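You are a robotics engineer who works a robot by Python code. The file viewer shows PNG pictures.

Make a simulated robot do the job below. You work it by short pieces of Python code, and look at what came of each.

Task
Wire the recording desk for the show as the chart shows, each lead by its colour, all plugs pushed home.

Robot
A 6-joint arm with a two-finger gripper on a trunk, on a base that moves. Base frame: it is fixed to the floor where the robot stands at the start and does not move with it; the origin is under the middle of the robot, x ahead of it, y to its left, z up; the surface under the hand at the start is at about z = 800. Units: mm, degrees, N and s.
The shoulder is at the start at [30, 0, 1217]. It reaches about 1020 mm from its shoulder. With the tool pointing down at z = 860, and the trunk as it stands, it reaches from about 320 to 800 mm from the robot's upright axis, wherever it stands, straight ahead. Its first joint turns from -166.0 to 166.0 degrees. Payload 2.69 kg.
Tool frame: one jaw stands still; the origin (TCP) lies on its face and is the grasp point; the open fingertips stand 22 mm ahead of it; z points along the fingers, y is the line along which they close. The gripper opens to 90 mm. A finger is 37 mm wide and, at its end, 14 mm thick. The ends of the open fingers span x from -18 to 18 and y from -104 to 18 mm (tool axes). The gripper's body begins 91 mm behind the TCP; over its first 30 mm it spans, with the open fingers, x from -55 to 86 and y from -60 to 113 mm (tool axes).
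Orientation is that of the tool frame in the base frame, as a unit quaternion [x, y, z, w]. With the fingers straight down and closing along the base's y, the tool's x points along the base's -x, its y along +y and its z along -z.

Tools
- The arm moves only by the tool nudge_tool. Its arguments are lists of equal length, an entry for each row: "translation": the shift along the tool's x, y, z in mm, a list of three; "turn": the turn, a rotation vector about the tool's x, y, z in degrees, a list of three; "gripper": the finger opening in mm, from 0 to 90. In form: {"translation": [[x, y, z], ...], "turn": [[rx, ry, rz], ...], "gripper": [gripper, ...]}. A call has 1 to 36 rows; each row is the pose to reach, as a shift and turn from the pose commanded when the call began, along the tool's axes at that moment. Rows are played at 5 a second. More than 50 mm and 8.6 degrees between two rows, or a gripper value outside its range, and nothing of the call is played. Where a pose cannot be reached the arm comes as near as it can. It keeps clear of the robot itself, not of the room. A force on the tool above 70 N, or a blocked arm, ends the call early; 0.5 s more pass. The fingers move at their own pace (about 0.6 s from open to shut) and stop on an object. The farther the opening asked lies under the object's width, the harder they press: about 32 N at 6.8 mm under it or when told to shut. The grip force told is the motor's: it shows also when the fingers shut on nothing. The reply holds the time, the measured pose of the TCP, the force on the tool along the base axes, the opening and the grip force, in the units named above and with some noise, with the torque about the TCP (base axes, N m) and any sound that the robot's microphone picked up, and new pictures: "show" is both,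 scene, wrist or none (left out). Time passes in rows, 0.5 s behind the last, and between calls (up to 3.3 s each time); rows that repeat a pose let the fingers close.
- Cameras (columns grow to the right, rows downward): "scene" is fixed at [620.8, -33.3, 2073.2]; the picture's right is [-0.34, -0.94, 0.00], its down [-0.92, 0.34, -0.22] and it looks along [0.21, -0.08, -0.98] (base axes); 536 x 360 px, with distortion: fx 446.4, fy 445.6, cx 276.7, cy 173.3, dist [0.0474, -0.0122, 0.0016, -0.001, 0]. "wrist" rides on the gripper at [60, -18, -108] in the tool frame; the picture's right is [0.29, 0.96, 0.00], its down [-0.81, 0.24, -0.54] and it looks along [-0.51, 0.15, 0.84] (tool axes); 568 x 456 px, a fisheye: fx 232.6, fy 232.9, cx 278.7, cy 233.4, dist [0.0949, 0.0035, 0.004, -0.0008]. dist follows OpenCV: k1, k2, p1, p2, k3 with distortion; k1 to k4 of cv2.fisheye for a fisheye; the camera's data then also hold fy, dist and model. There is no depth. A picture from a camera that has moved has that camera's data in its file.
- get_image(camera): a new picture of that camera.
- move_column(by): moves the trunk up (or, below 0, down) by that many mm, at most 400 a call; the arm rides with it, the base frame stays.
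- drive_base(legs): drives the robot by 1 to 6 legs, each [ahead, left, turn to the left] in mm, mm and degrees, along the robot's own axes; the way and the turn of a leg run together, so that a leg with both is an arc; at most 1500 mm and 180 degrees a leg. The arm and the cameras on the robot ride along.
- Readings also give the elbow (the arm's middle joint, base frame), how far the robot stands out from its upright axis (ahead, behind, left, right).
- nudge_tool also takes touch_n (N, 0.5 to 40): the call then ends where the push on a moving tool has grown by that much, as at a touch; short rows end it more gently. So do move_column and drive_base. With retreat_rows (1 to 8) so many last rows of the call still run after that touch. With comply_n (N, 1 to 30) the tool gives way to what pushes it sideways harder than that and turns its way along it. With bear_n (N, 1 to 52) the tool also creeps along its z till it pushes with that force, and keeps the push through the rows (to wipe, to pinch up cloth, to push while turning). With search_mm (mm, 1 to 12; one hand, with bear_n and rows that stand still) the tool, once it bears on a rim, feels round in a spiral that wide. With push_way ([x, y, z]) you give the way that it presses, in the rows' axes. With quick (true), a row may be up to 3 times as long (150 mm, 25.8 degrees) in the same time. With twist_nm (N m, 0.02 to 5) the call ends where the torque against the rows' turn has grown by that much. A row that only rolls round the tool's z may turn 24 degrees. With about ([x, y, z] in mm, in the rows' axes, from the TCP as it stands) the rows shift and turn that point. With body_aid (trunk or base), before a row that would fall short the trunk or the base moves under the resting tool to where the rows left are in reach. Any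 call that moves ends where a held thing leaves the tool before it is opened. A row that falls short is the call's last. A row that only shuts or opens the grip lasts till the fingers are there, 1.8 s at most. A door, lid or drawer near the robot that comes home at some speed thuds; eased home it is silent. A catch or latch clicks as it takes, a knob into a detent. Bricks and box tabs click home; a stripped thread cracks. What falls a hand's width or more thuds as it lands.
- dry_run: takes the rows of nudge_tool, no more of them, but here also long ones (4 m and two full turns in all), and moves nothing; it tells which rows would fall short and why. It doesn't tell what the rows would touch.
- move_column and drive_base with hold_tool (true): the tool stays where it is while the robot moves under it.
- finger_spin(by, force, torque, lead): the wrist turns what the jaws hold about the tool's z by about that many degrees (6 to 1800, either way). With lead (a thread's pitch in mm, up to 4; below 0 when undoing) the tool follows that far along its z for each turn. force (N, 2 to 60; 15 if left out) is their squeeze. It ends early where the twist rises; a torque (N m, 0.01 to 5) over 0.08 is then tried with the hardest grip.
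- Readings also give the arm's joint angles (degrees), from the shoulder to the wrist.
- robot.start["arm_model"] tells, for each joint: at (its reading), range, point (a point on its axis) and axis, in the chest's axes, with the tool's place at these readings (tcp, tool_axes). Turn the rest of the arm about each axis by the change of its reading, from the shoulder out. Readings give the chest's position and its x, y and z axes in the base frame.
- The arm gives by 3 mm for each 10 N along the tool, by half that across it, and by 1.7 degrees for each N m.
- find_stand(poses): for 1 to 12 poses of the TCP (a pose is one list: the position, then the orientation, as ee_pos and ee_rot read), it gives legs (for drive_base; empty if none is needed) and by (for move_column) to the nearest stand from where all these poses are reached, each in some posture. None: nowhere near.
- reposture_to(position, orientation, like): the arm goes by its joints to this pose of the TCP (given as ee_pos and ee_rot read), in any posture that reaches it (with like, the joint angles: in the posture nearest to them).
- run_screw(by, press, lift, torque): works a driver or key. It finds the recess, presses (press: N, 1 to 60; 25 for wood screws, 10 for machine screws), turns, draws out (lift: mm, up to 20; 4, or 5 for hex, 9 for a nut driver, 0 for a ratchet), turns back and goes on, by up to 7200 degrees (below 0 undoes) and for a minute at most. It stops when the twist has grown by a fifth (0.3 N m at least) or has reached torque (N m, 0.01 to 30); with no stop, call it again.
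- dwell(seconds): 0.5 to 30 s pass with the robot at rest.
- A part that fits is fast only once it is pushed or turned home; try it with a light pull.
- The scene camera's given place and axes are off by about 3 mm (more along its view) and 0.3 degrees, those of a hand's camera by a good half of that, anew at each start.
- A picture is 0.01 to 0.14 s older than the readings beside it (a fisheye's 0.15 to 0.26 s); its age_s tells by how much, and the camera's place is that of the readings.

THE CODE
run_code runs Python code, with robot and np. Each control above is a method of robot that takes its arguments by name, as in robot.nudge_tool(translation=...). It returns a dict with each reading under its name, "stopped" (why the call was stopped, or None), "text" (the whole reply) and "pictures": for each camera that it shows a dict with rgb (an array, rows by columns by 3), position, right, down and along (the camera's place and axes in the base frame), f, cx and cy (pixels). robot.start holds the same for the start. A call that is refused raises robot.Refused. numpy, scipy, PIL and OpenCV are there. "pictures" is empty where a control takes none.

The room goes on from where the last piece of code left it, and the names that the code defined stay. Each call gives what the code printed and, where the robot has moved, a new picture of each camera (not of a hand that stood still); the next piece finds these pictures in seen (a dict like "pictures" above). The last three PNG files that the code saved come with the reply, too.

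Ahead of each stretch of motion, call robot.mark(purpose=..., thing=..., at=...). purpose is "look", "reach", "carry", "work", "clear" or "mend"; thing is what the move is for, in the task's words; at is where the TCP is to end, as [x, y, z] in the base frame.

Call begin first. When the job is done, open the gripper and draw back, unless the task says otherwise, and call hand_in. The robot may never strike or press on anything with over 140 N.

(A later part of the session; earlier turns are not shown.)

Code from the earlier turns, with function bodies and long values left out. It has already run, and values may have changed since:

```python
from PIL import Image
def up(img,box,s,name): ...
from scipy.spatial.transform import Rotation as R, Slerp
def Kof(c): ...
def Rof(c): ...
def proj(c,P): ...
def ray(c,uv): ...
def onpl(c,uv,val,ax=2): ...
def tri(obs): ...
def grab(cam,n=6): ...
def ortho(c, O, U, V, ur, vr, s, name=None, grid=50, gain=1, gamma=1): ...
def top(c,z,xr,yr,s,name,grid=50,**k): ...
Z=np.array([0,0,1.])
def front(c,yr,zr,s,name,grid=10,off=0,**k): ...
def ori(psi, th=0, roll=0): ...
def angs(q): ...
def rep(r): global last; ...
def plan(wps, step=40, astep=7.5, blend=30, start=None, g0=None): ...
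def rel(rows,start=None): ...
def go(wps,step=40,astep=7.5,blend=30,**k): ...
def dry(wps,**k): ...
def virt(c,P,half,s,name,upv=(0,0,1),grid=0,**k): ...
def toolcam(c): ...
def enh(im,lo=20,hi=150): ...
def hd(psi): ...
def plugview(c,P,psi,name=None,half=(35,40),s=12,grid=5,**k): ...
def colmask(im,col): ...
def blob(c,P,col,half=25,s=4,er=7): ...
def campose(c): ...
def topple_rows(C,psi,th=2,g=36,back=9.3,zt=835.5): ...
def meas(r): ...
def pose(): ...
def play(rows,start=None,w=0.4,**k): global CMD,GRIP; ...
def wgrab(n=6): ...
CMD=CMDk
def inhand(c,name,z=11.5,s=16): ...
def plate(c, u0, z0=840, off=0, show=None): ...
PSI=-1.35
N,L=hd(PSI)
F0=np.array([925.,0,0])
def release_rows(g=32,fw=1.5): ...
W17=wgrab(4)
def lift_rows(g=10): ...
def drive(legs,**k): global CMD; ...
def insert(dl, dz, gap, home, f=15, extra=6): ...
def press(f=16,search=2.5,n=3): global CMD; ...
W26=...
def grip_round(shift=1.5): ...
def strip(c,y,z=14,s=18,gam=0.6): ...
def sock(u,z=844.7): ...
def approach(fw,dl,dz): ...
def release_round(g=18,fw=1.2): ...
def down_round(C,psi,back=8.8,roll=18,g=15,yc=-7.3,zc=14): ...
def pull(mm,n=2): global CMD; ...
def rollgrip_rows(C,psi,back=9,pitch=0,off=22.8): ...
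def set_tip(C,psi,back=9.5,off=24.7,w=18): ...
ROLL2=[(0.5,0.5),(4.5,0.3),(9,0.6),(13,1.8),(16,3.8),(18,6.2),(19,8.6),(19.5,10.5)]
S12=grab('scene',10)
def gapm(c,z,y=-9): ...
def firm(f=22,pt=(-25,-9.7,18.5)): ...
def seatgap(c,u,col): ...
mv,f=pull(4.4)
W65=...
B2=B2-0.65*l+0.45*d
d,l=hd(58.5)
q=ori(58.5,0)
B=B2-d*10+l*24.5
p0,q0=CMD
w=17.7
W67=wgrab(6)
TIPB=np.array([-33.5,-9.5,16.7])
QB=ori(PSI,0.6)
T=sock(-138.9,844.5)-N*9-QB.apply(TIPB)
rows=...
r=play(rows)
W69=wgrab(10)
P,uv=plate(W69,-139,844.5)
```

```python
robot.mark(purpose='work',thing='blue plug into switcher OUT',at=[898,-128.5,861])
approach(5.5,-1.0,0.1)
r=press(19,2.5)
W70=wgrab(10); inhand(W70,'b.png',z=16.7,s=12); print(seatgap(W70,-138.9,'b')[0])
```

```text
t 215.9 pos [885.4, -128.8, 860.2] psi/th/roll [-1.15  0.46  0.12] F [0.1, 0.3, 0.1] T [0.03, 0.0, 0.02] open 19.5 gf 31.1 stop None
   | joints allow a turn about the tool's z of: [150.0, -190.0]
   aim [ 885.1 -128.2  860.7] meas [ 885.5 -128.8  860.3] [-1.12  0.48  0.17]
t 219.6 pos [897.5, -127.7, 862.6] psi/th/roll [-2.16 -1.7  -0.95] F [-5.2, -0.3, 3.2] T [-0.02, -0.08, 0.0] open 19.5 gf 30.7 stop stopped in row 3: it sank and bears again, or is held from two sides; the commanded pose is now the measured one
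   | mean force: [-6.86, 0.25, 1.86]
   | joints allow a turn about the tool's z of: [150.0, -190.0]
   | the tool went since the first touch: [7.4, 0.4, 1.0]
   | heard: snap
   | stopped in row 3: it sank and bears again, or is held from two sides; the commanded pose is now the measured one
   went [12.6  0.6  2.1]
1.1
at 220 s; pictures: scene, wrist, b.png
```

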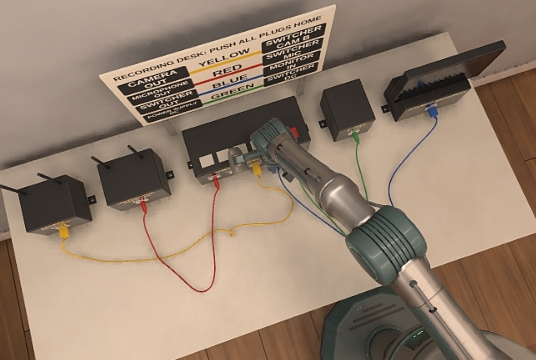

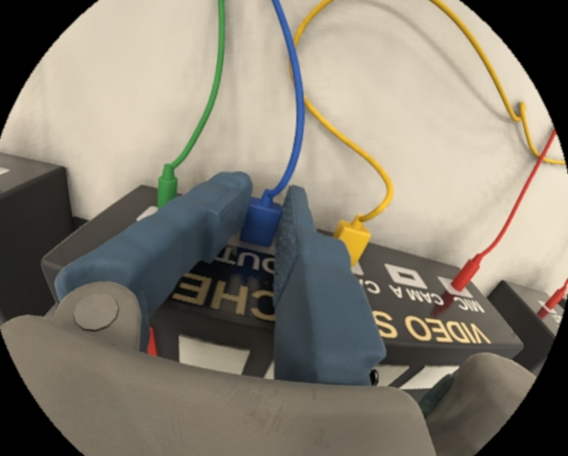

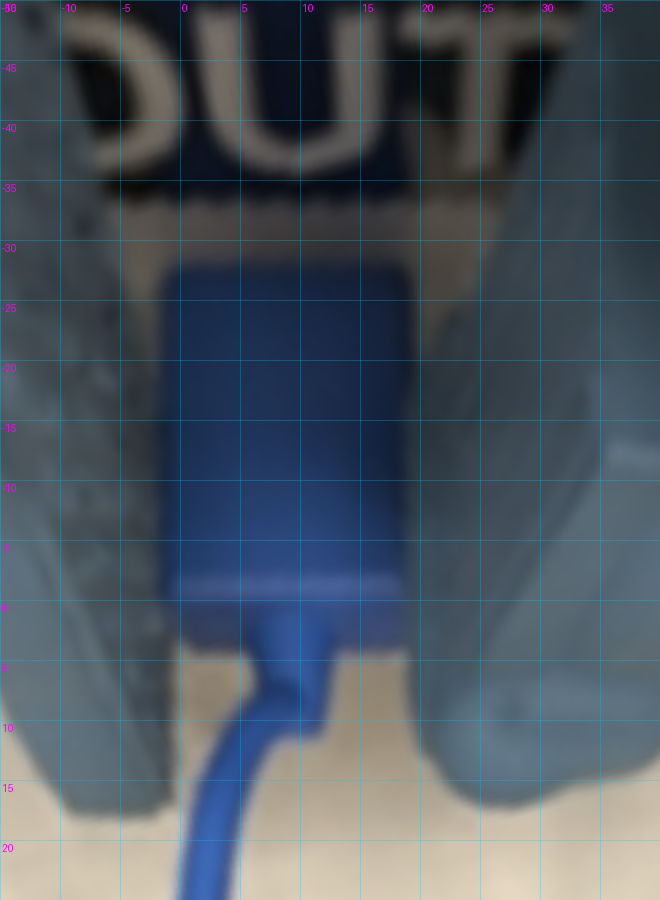

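```python
mv,f=pull(3.1)
if mv<0.7 and f>1:
    rows=release_rows(30,1.2)
    rows+=plan([([770,-150,985],ori(0,8),50),([640,-230,1030],ori(0,15),70)],start=rows[-1][:2],g0=30)
    robot.mark(purpose='clear',thing='blue plug in switcher OUT',at=[640,-230,1030])
    play(rows)
    W71=wgrab(10); S13=grab('scene',12)
    up(W71['rgb'][::-1,::-1],(0,0,568,456),2.8,'a.png'); up(S13['rgb'],(0,0,536,360),3,'b.png')
    ims=[ortho(S13,sock(u,850),-L,-N,(-25,25),(-25,55),8) for u in (471.5,250,41.3,-78.9,-138.9,-198.7,-378.3,-618)]
    Image.fromarray(np.vstack([np.hstack(ims[:4]),np.hstack(ims[4:])])).save('c.png')
```

```text
t 220.3 pos [897.3, -127.8, 862.4] psi/th/roll [-2.17 -1.24 -0.94] F [5.0, 0.2, 1.8] T [-0.01, -0.18, 0.12] open 19.5 gf 31.1 stop None
   | joints allow a turn about the tool's z of: [150.0, -190.0]
   moved back 0.2 pull 5.0
t 223.8 pos [639.3, -231.2, 1029.8] psi/th/roll [-0.42 14.93  0.29] F [-0.2, -0.1, -0.1] T [0.02, 0.0, -0.01] open 68.4 gf 0.1 stop None
   | joints allow a turn about the tool's z of: [130.0, -210.0]
   aim [ 640. -230. 1030.] meas [ 639.1 -230.5 1030.1] [-0.36 15.    0.32]
at 224 s; pictures: scene, wrist, a.png, b.png, c.png
```

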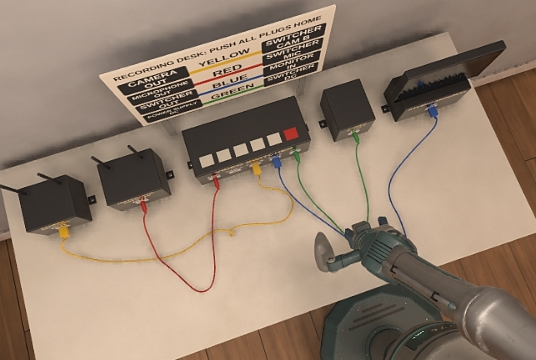

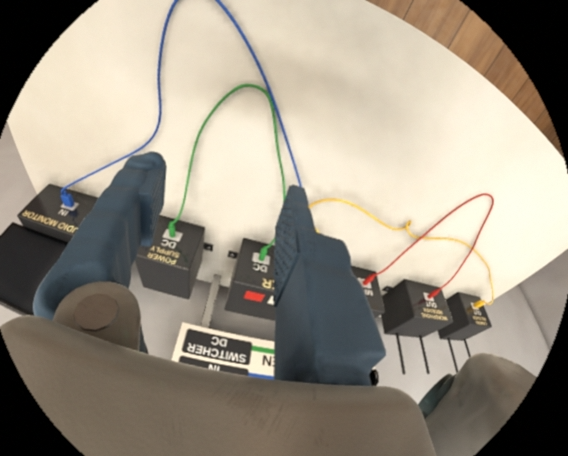

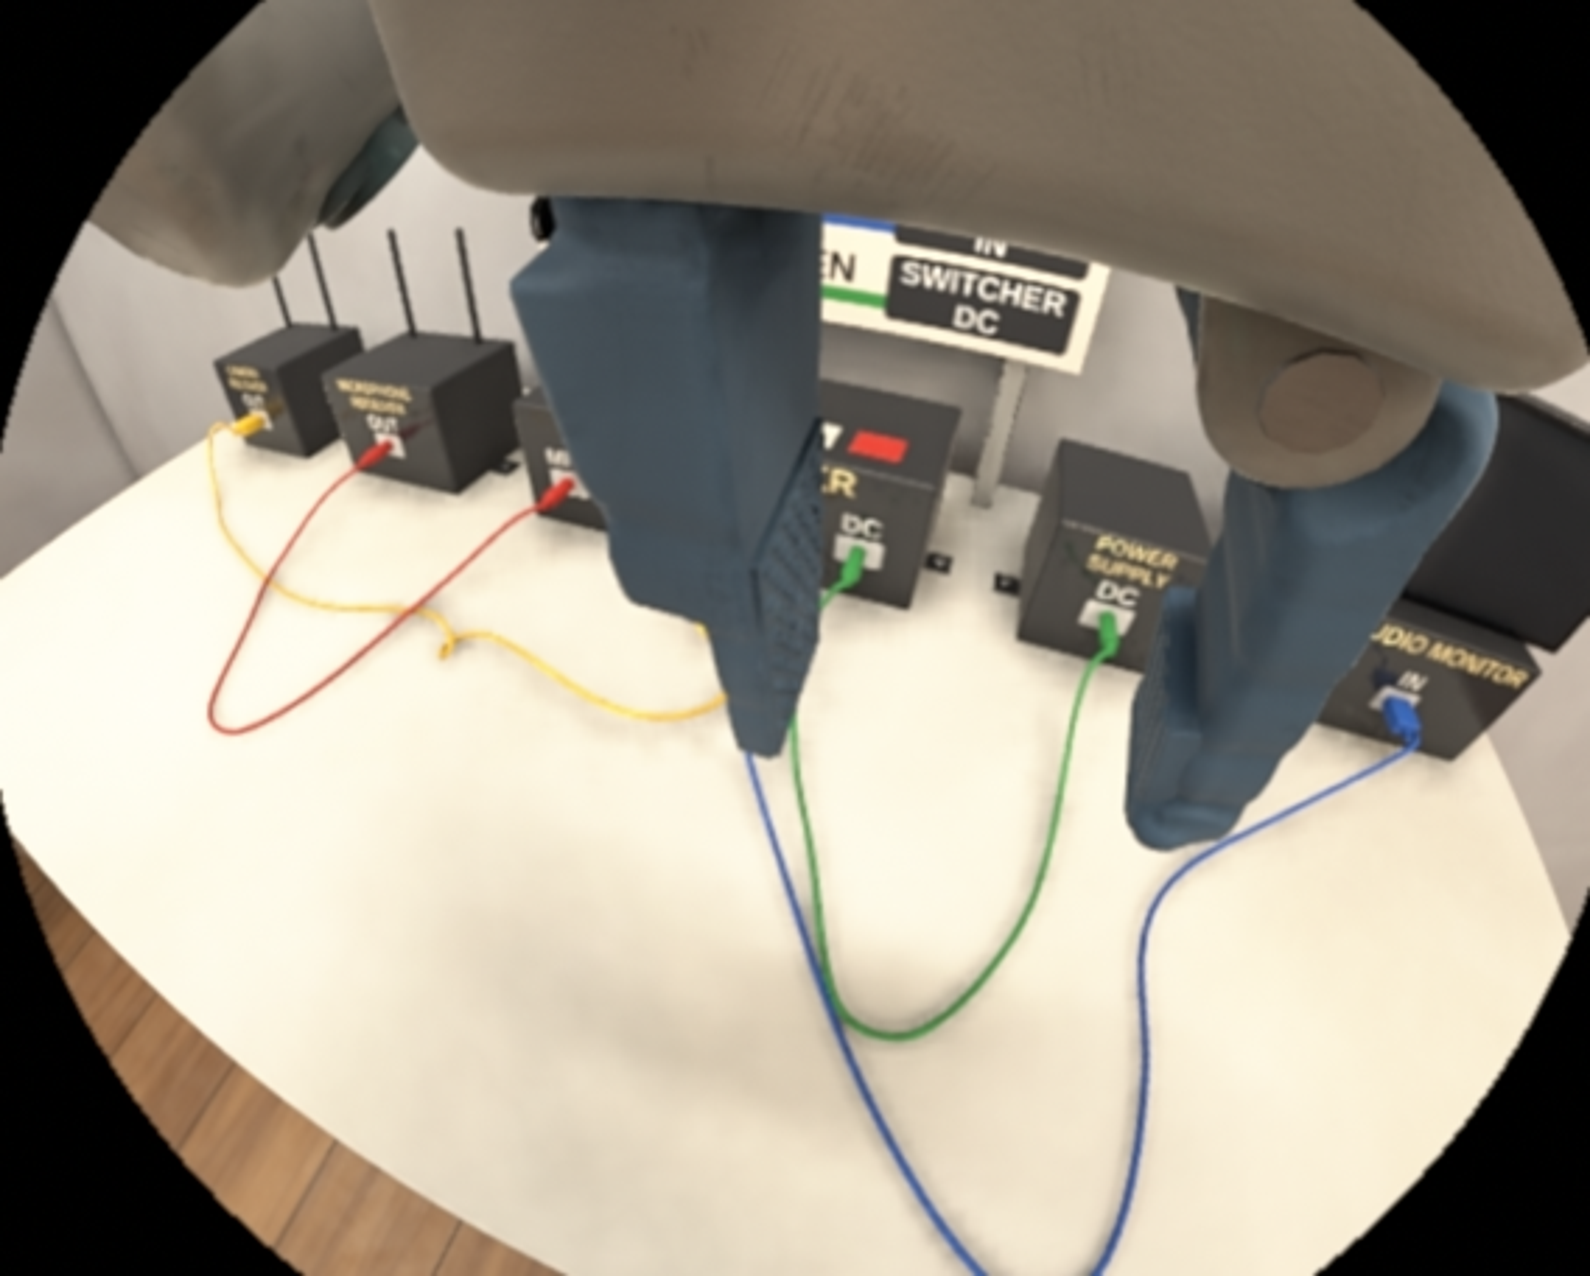

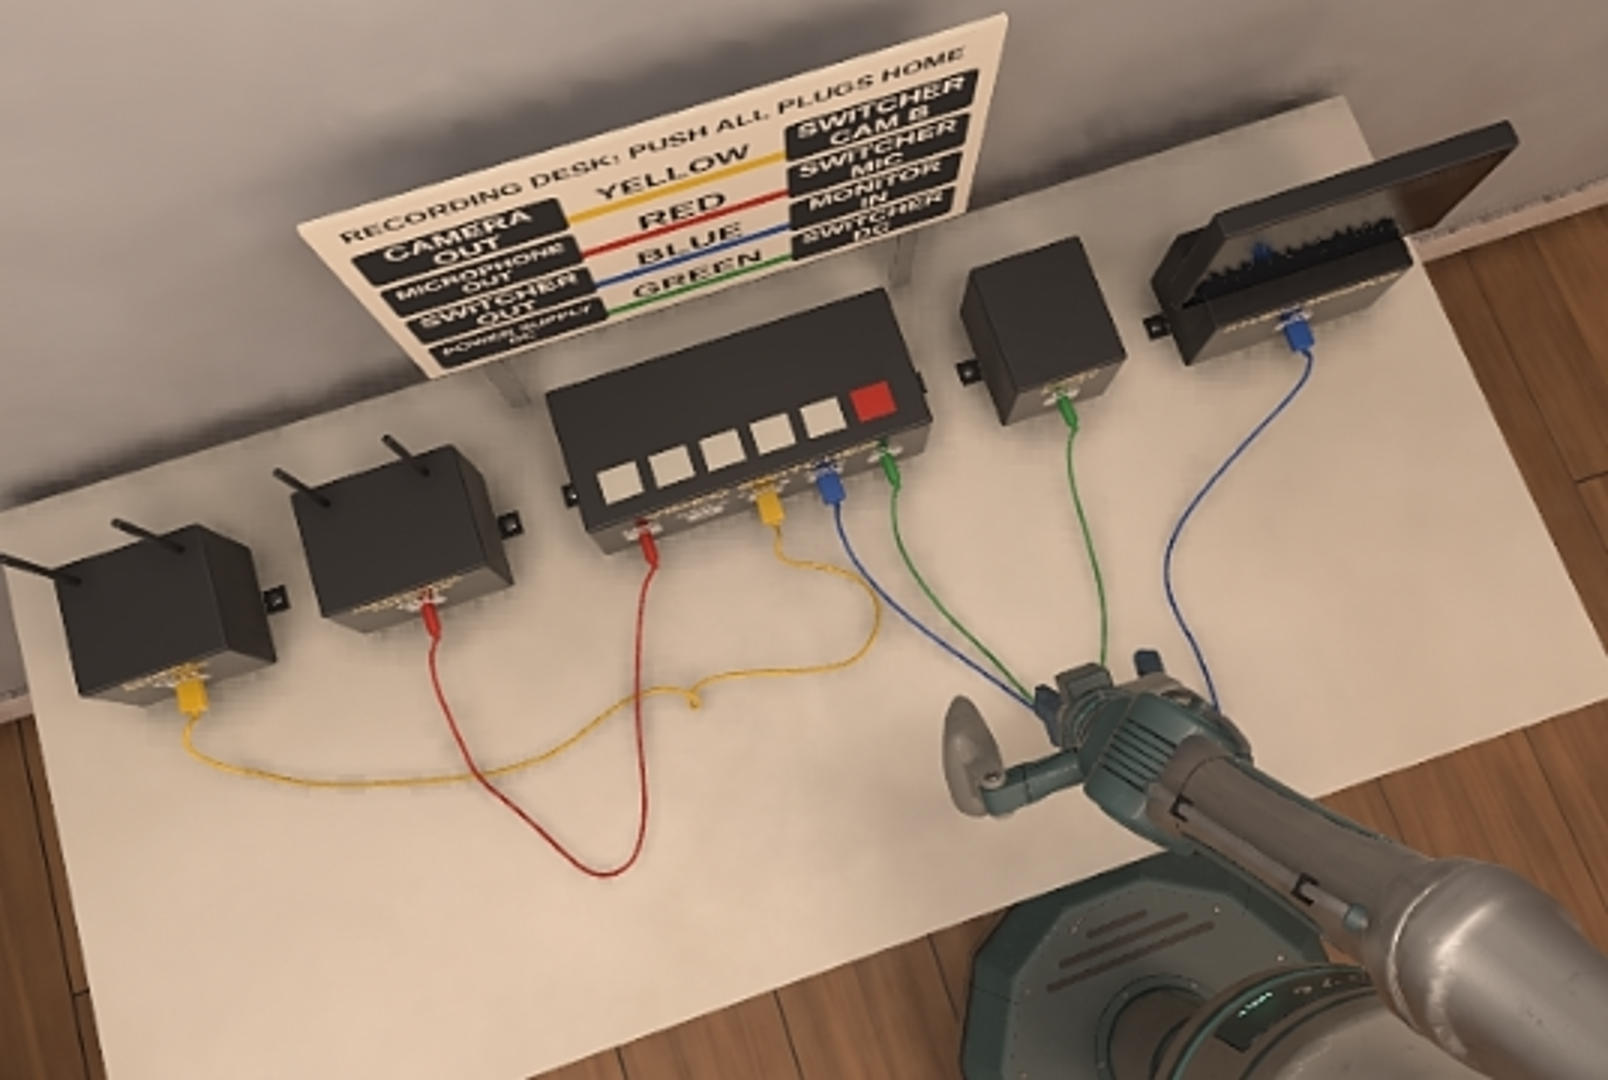

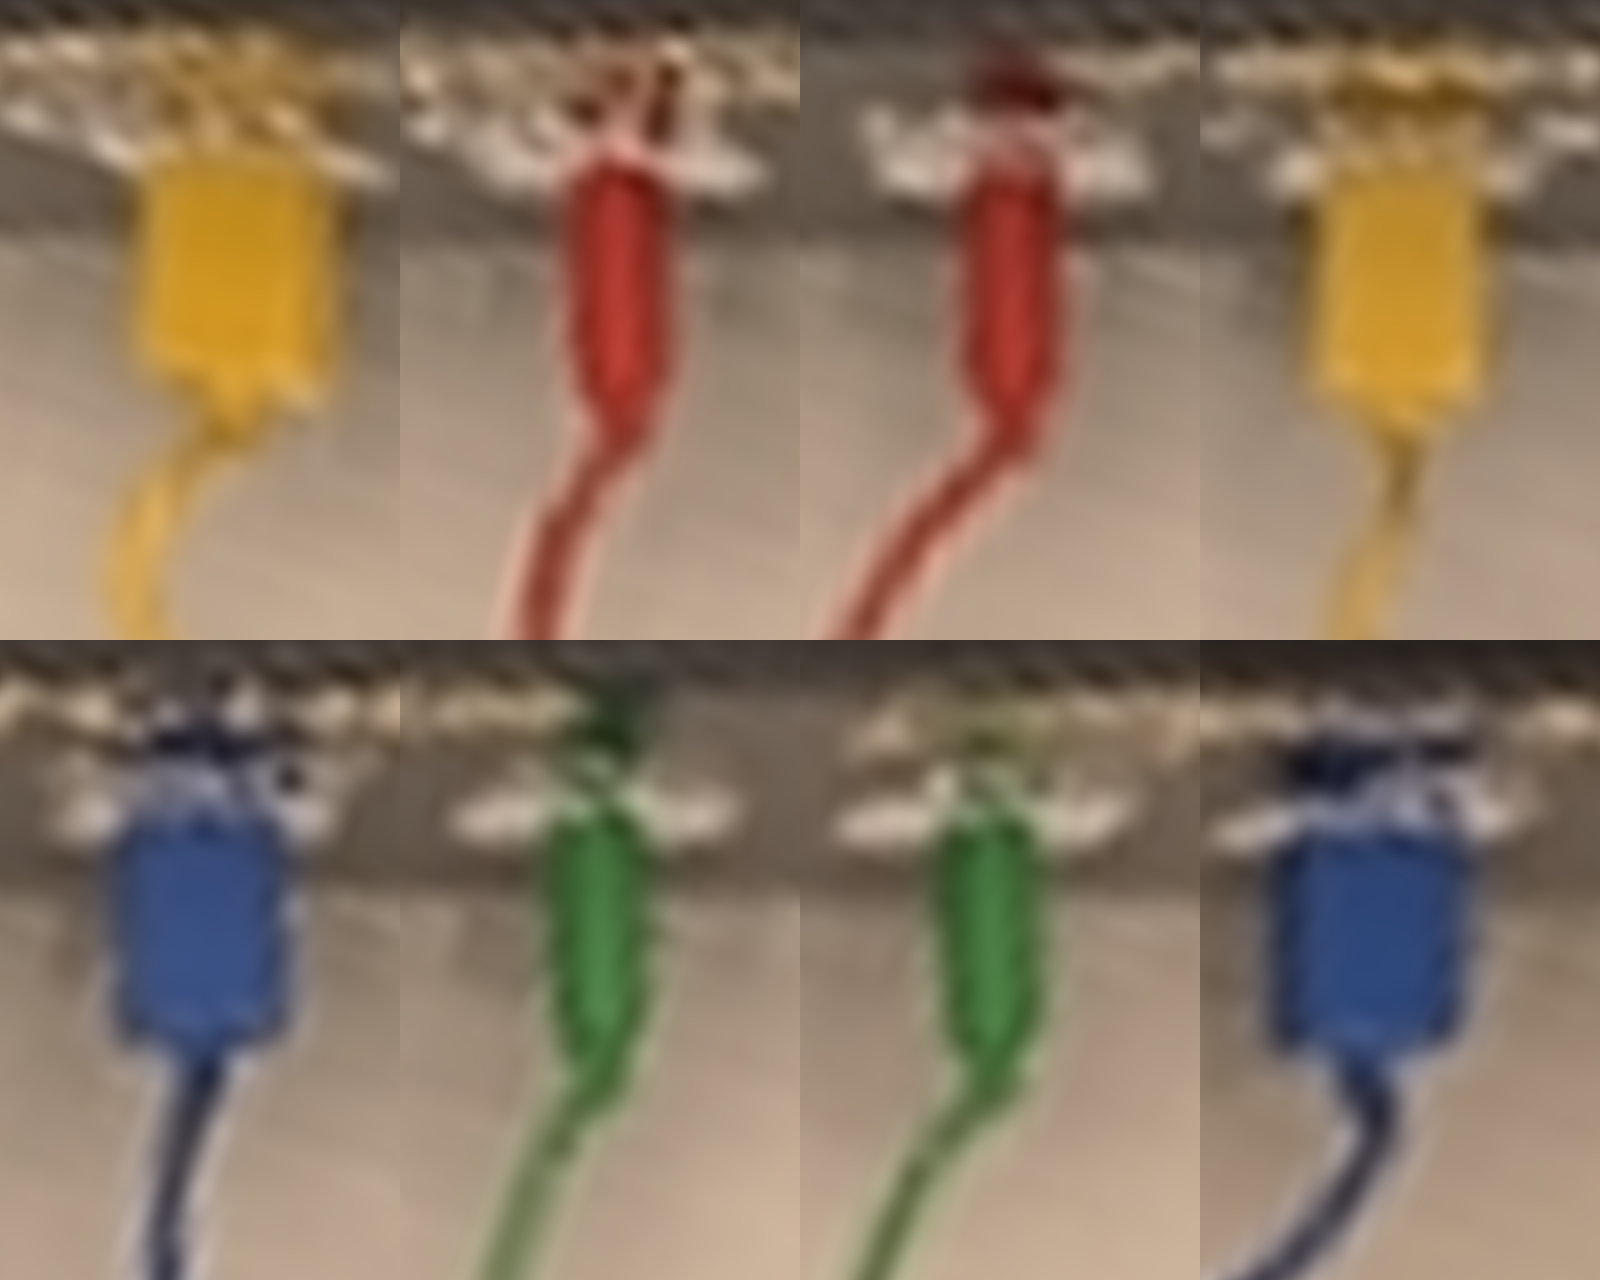

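```python
ortho(S13,F0+N*180,-L,-Z,(-180,340),(-1300,-930),2.6,'a.png',grid=0)
ims=[]
for c,u in ((W17,-78.9),(W26,471.5),(W65,-618)):
    ortho(c,sock(u,850.2),-L,-N,(-22,22),(-10,36),12,'t.png',grid=2); ims.append(np.array(Image.open('t.png')))
    cam=c['position']-sock(u,850.2); print(5.75*(-cam@N)/(cam[2]-5.75))
Image.fromarray(np.hstack(ims)).save('t.png')
```

```text
3.3317486805470042
3.0075739633564513
3.8366504469081946
at 224 s; pictures: a.png, t.png
```

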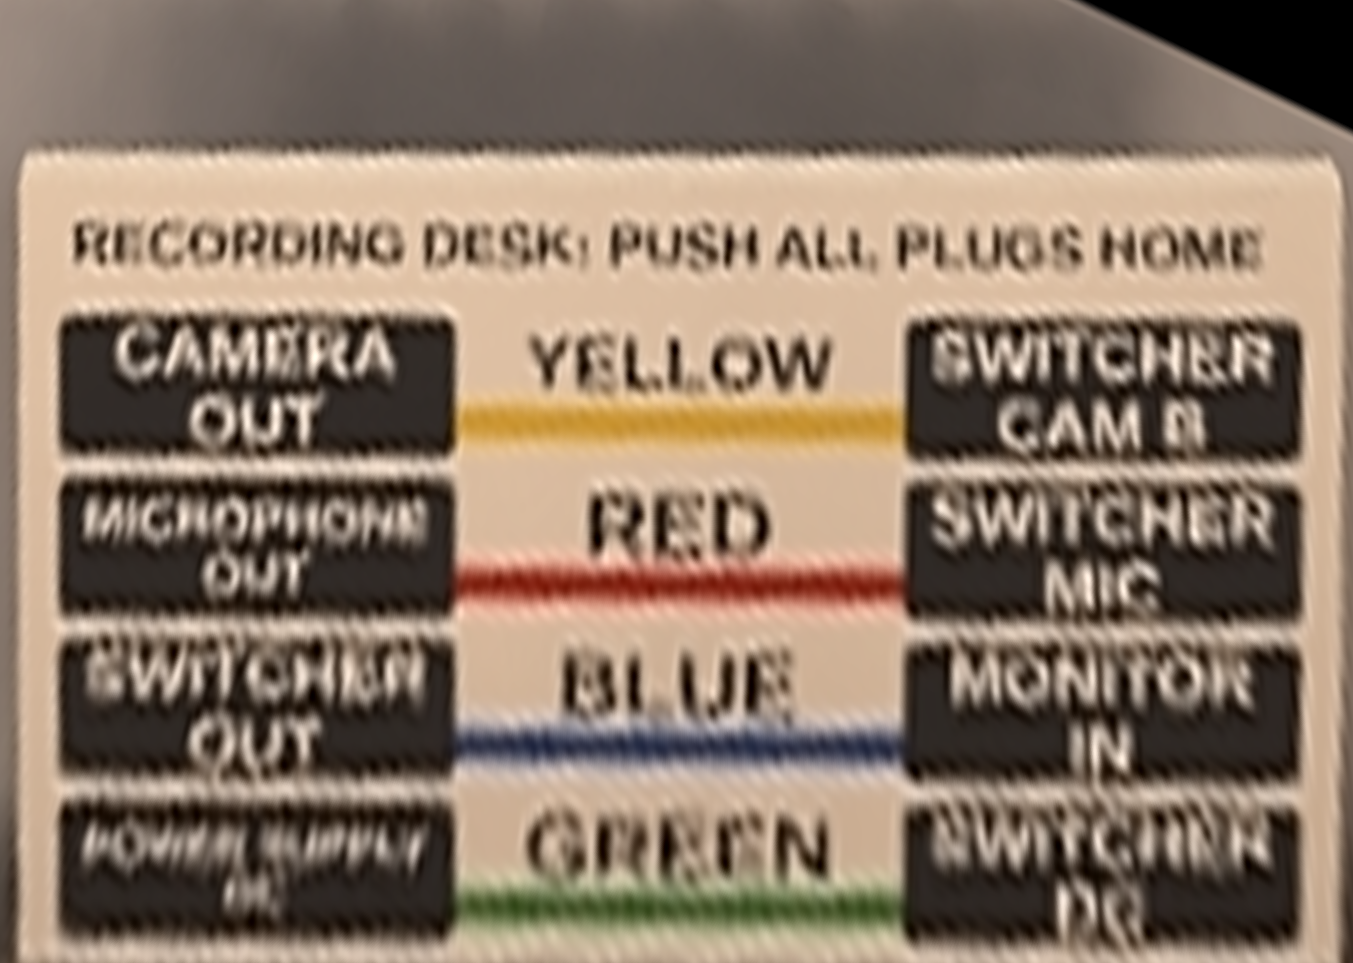

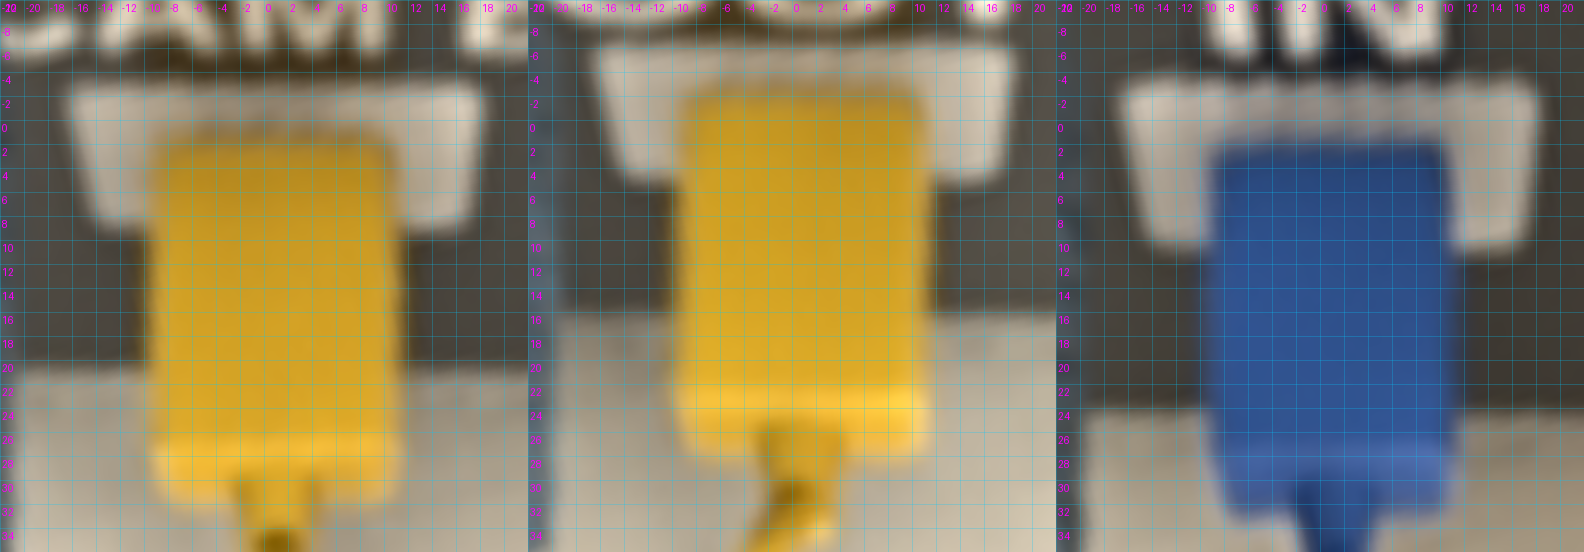

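Request:
hand_in()

```text
Handed in.
```

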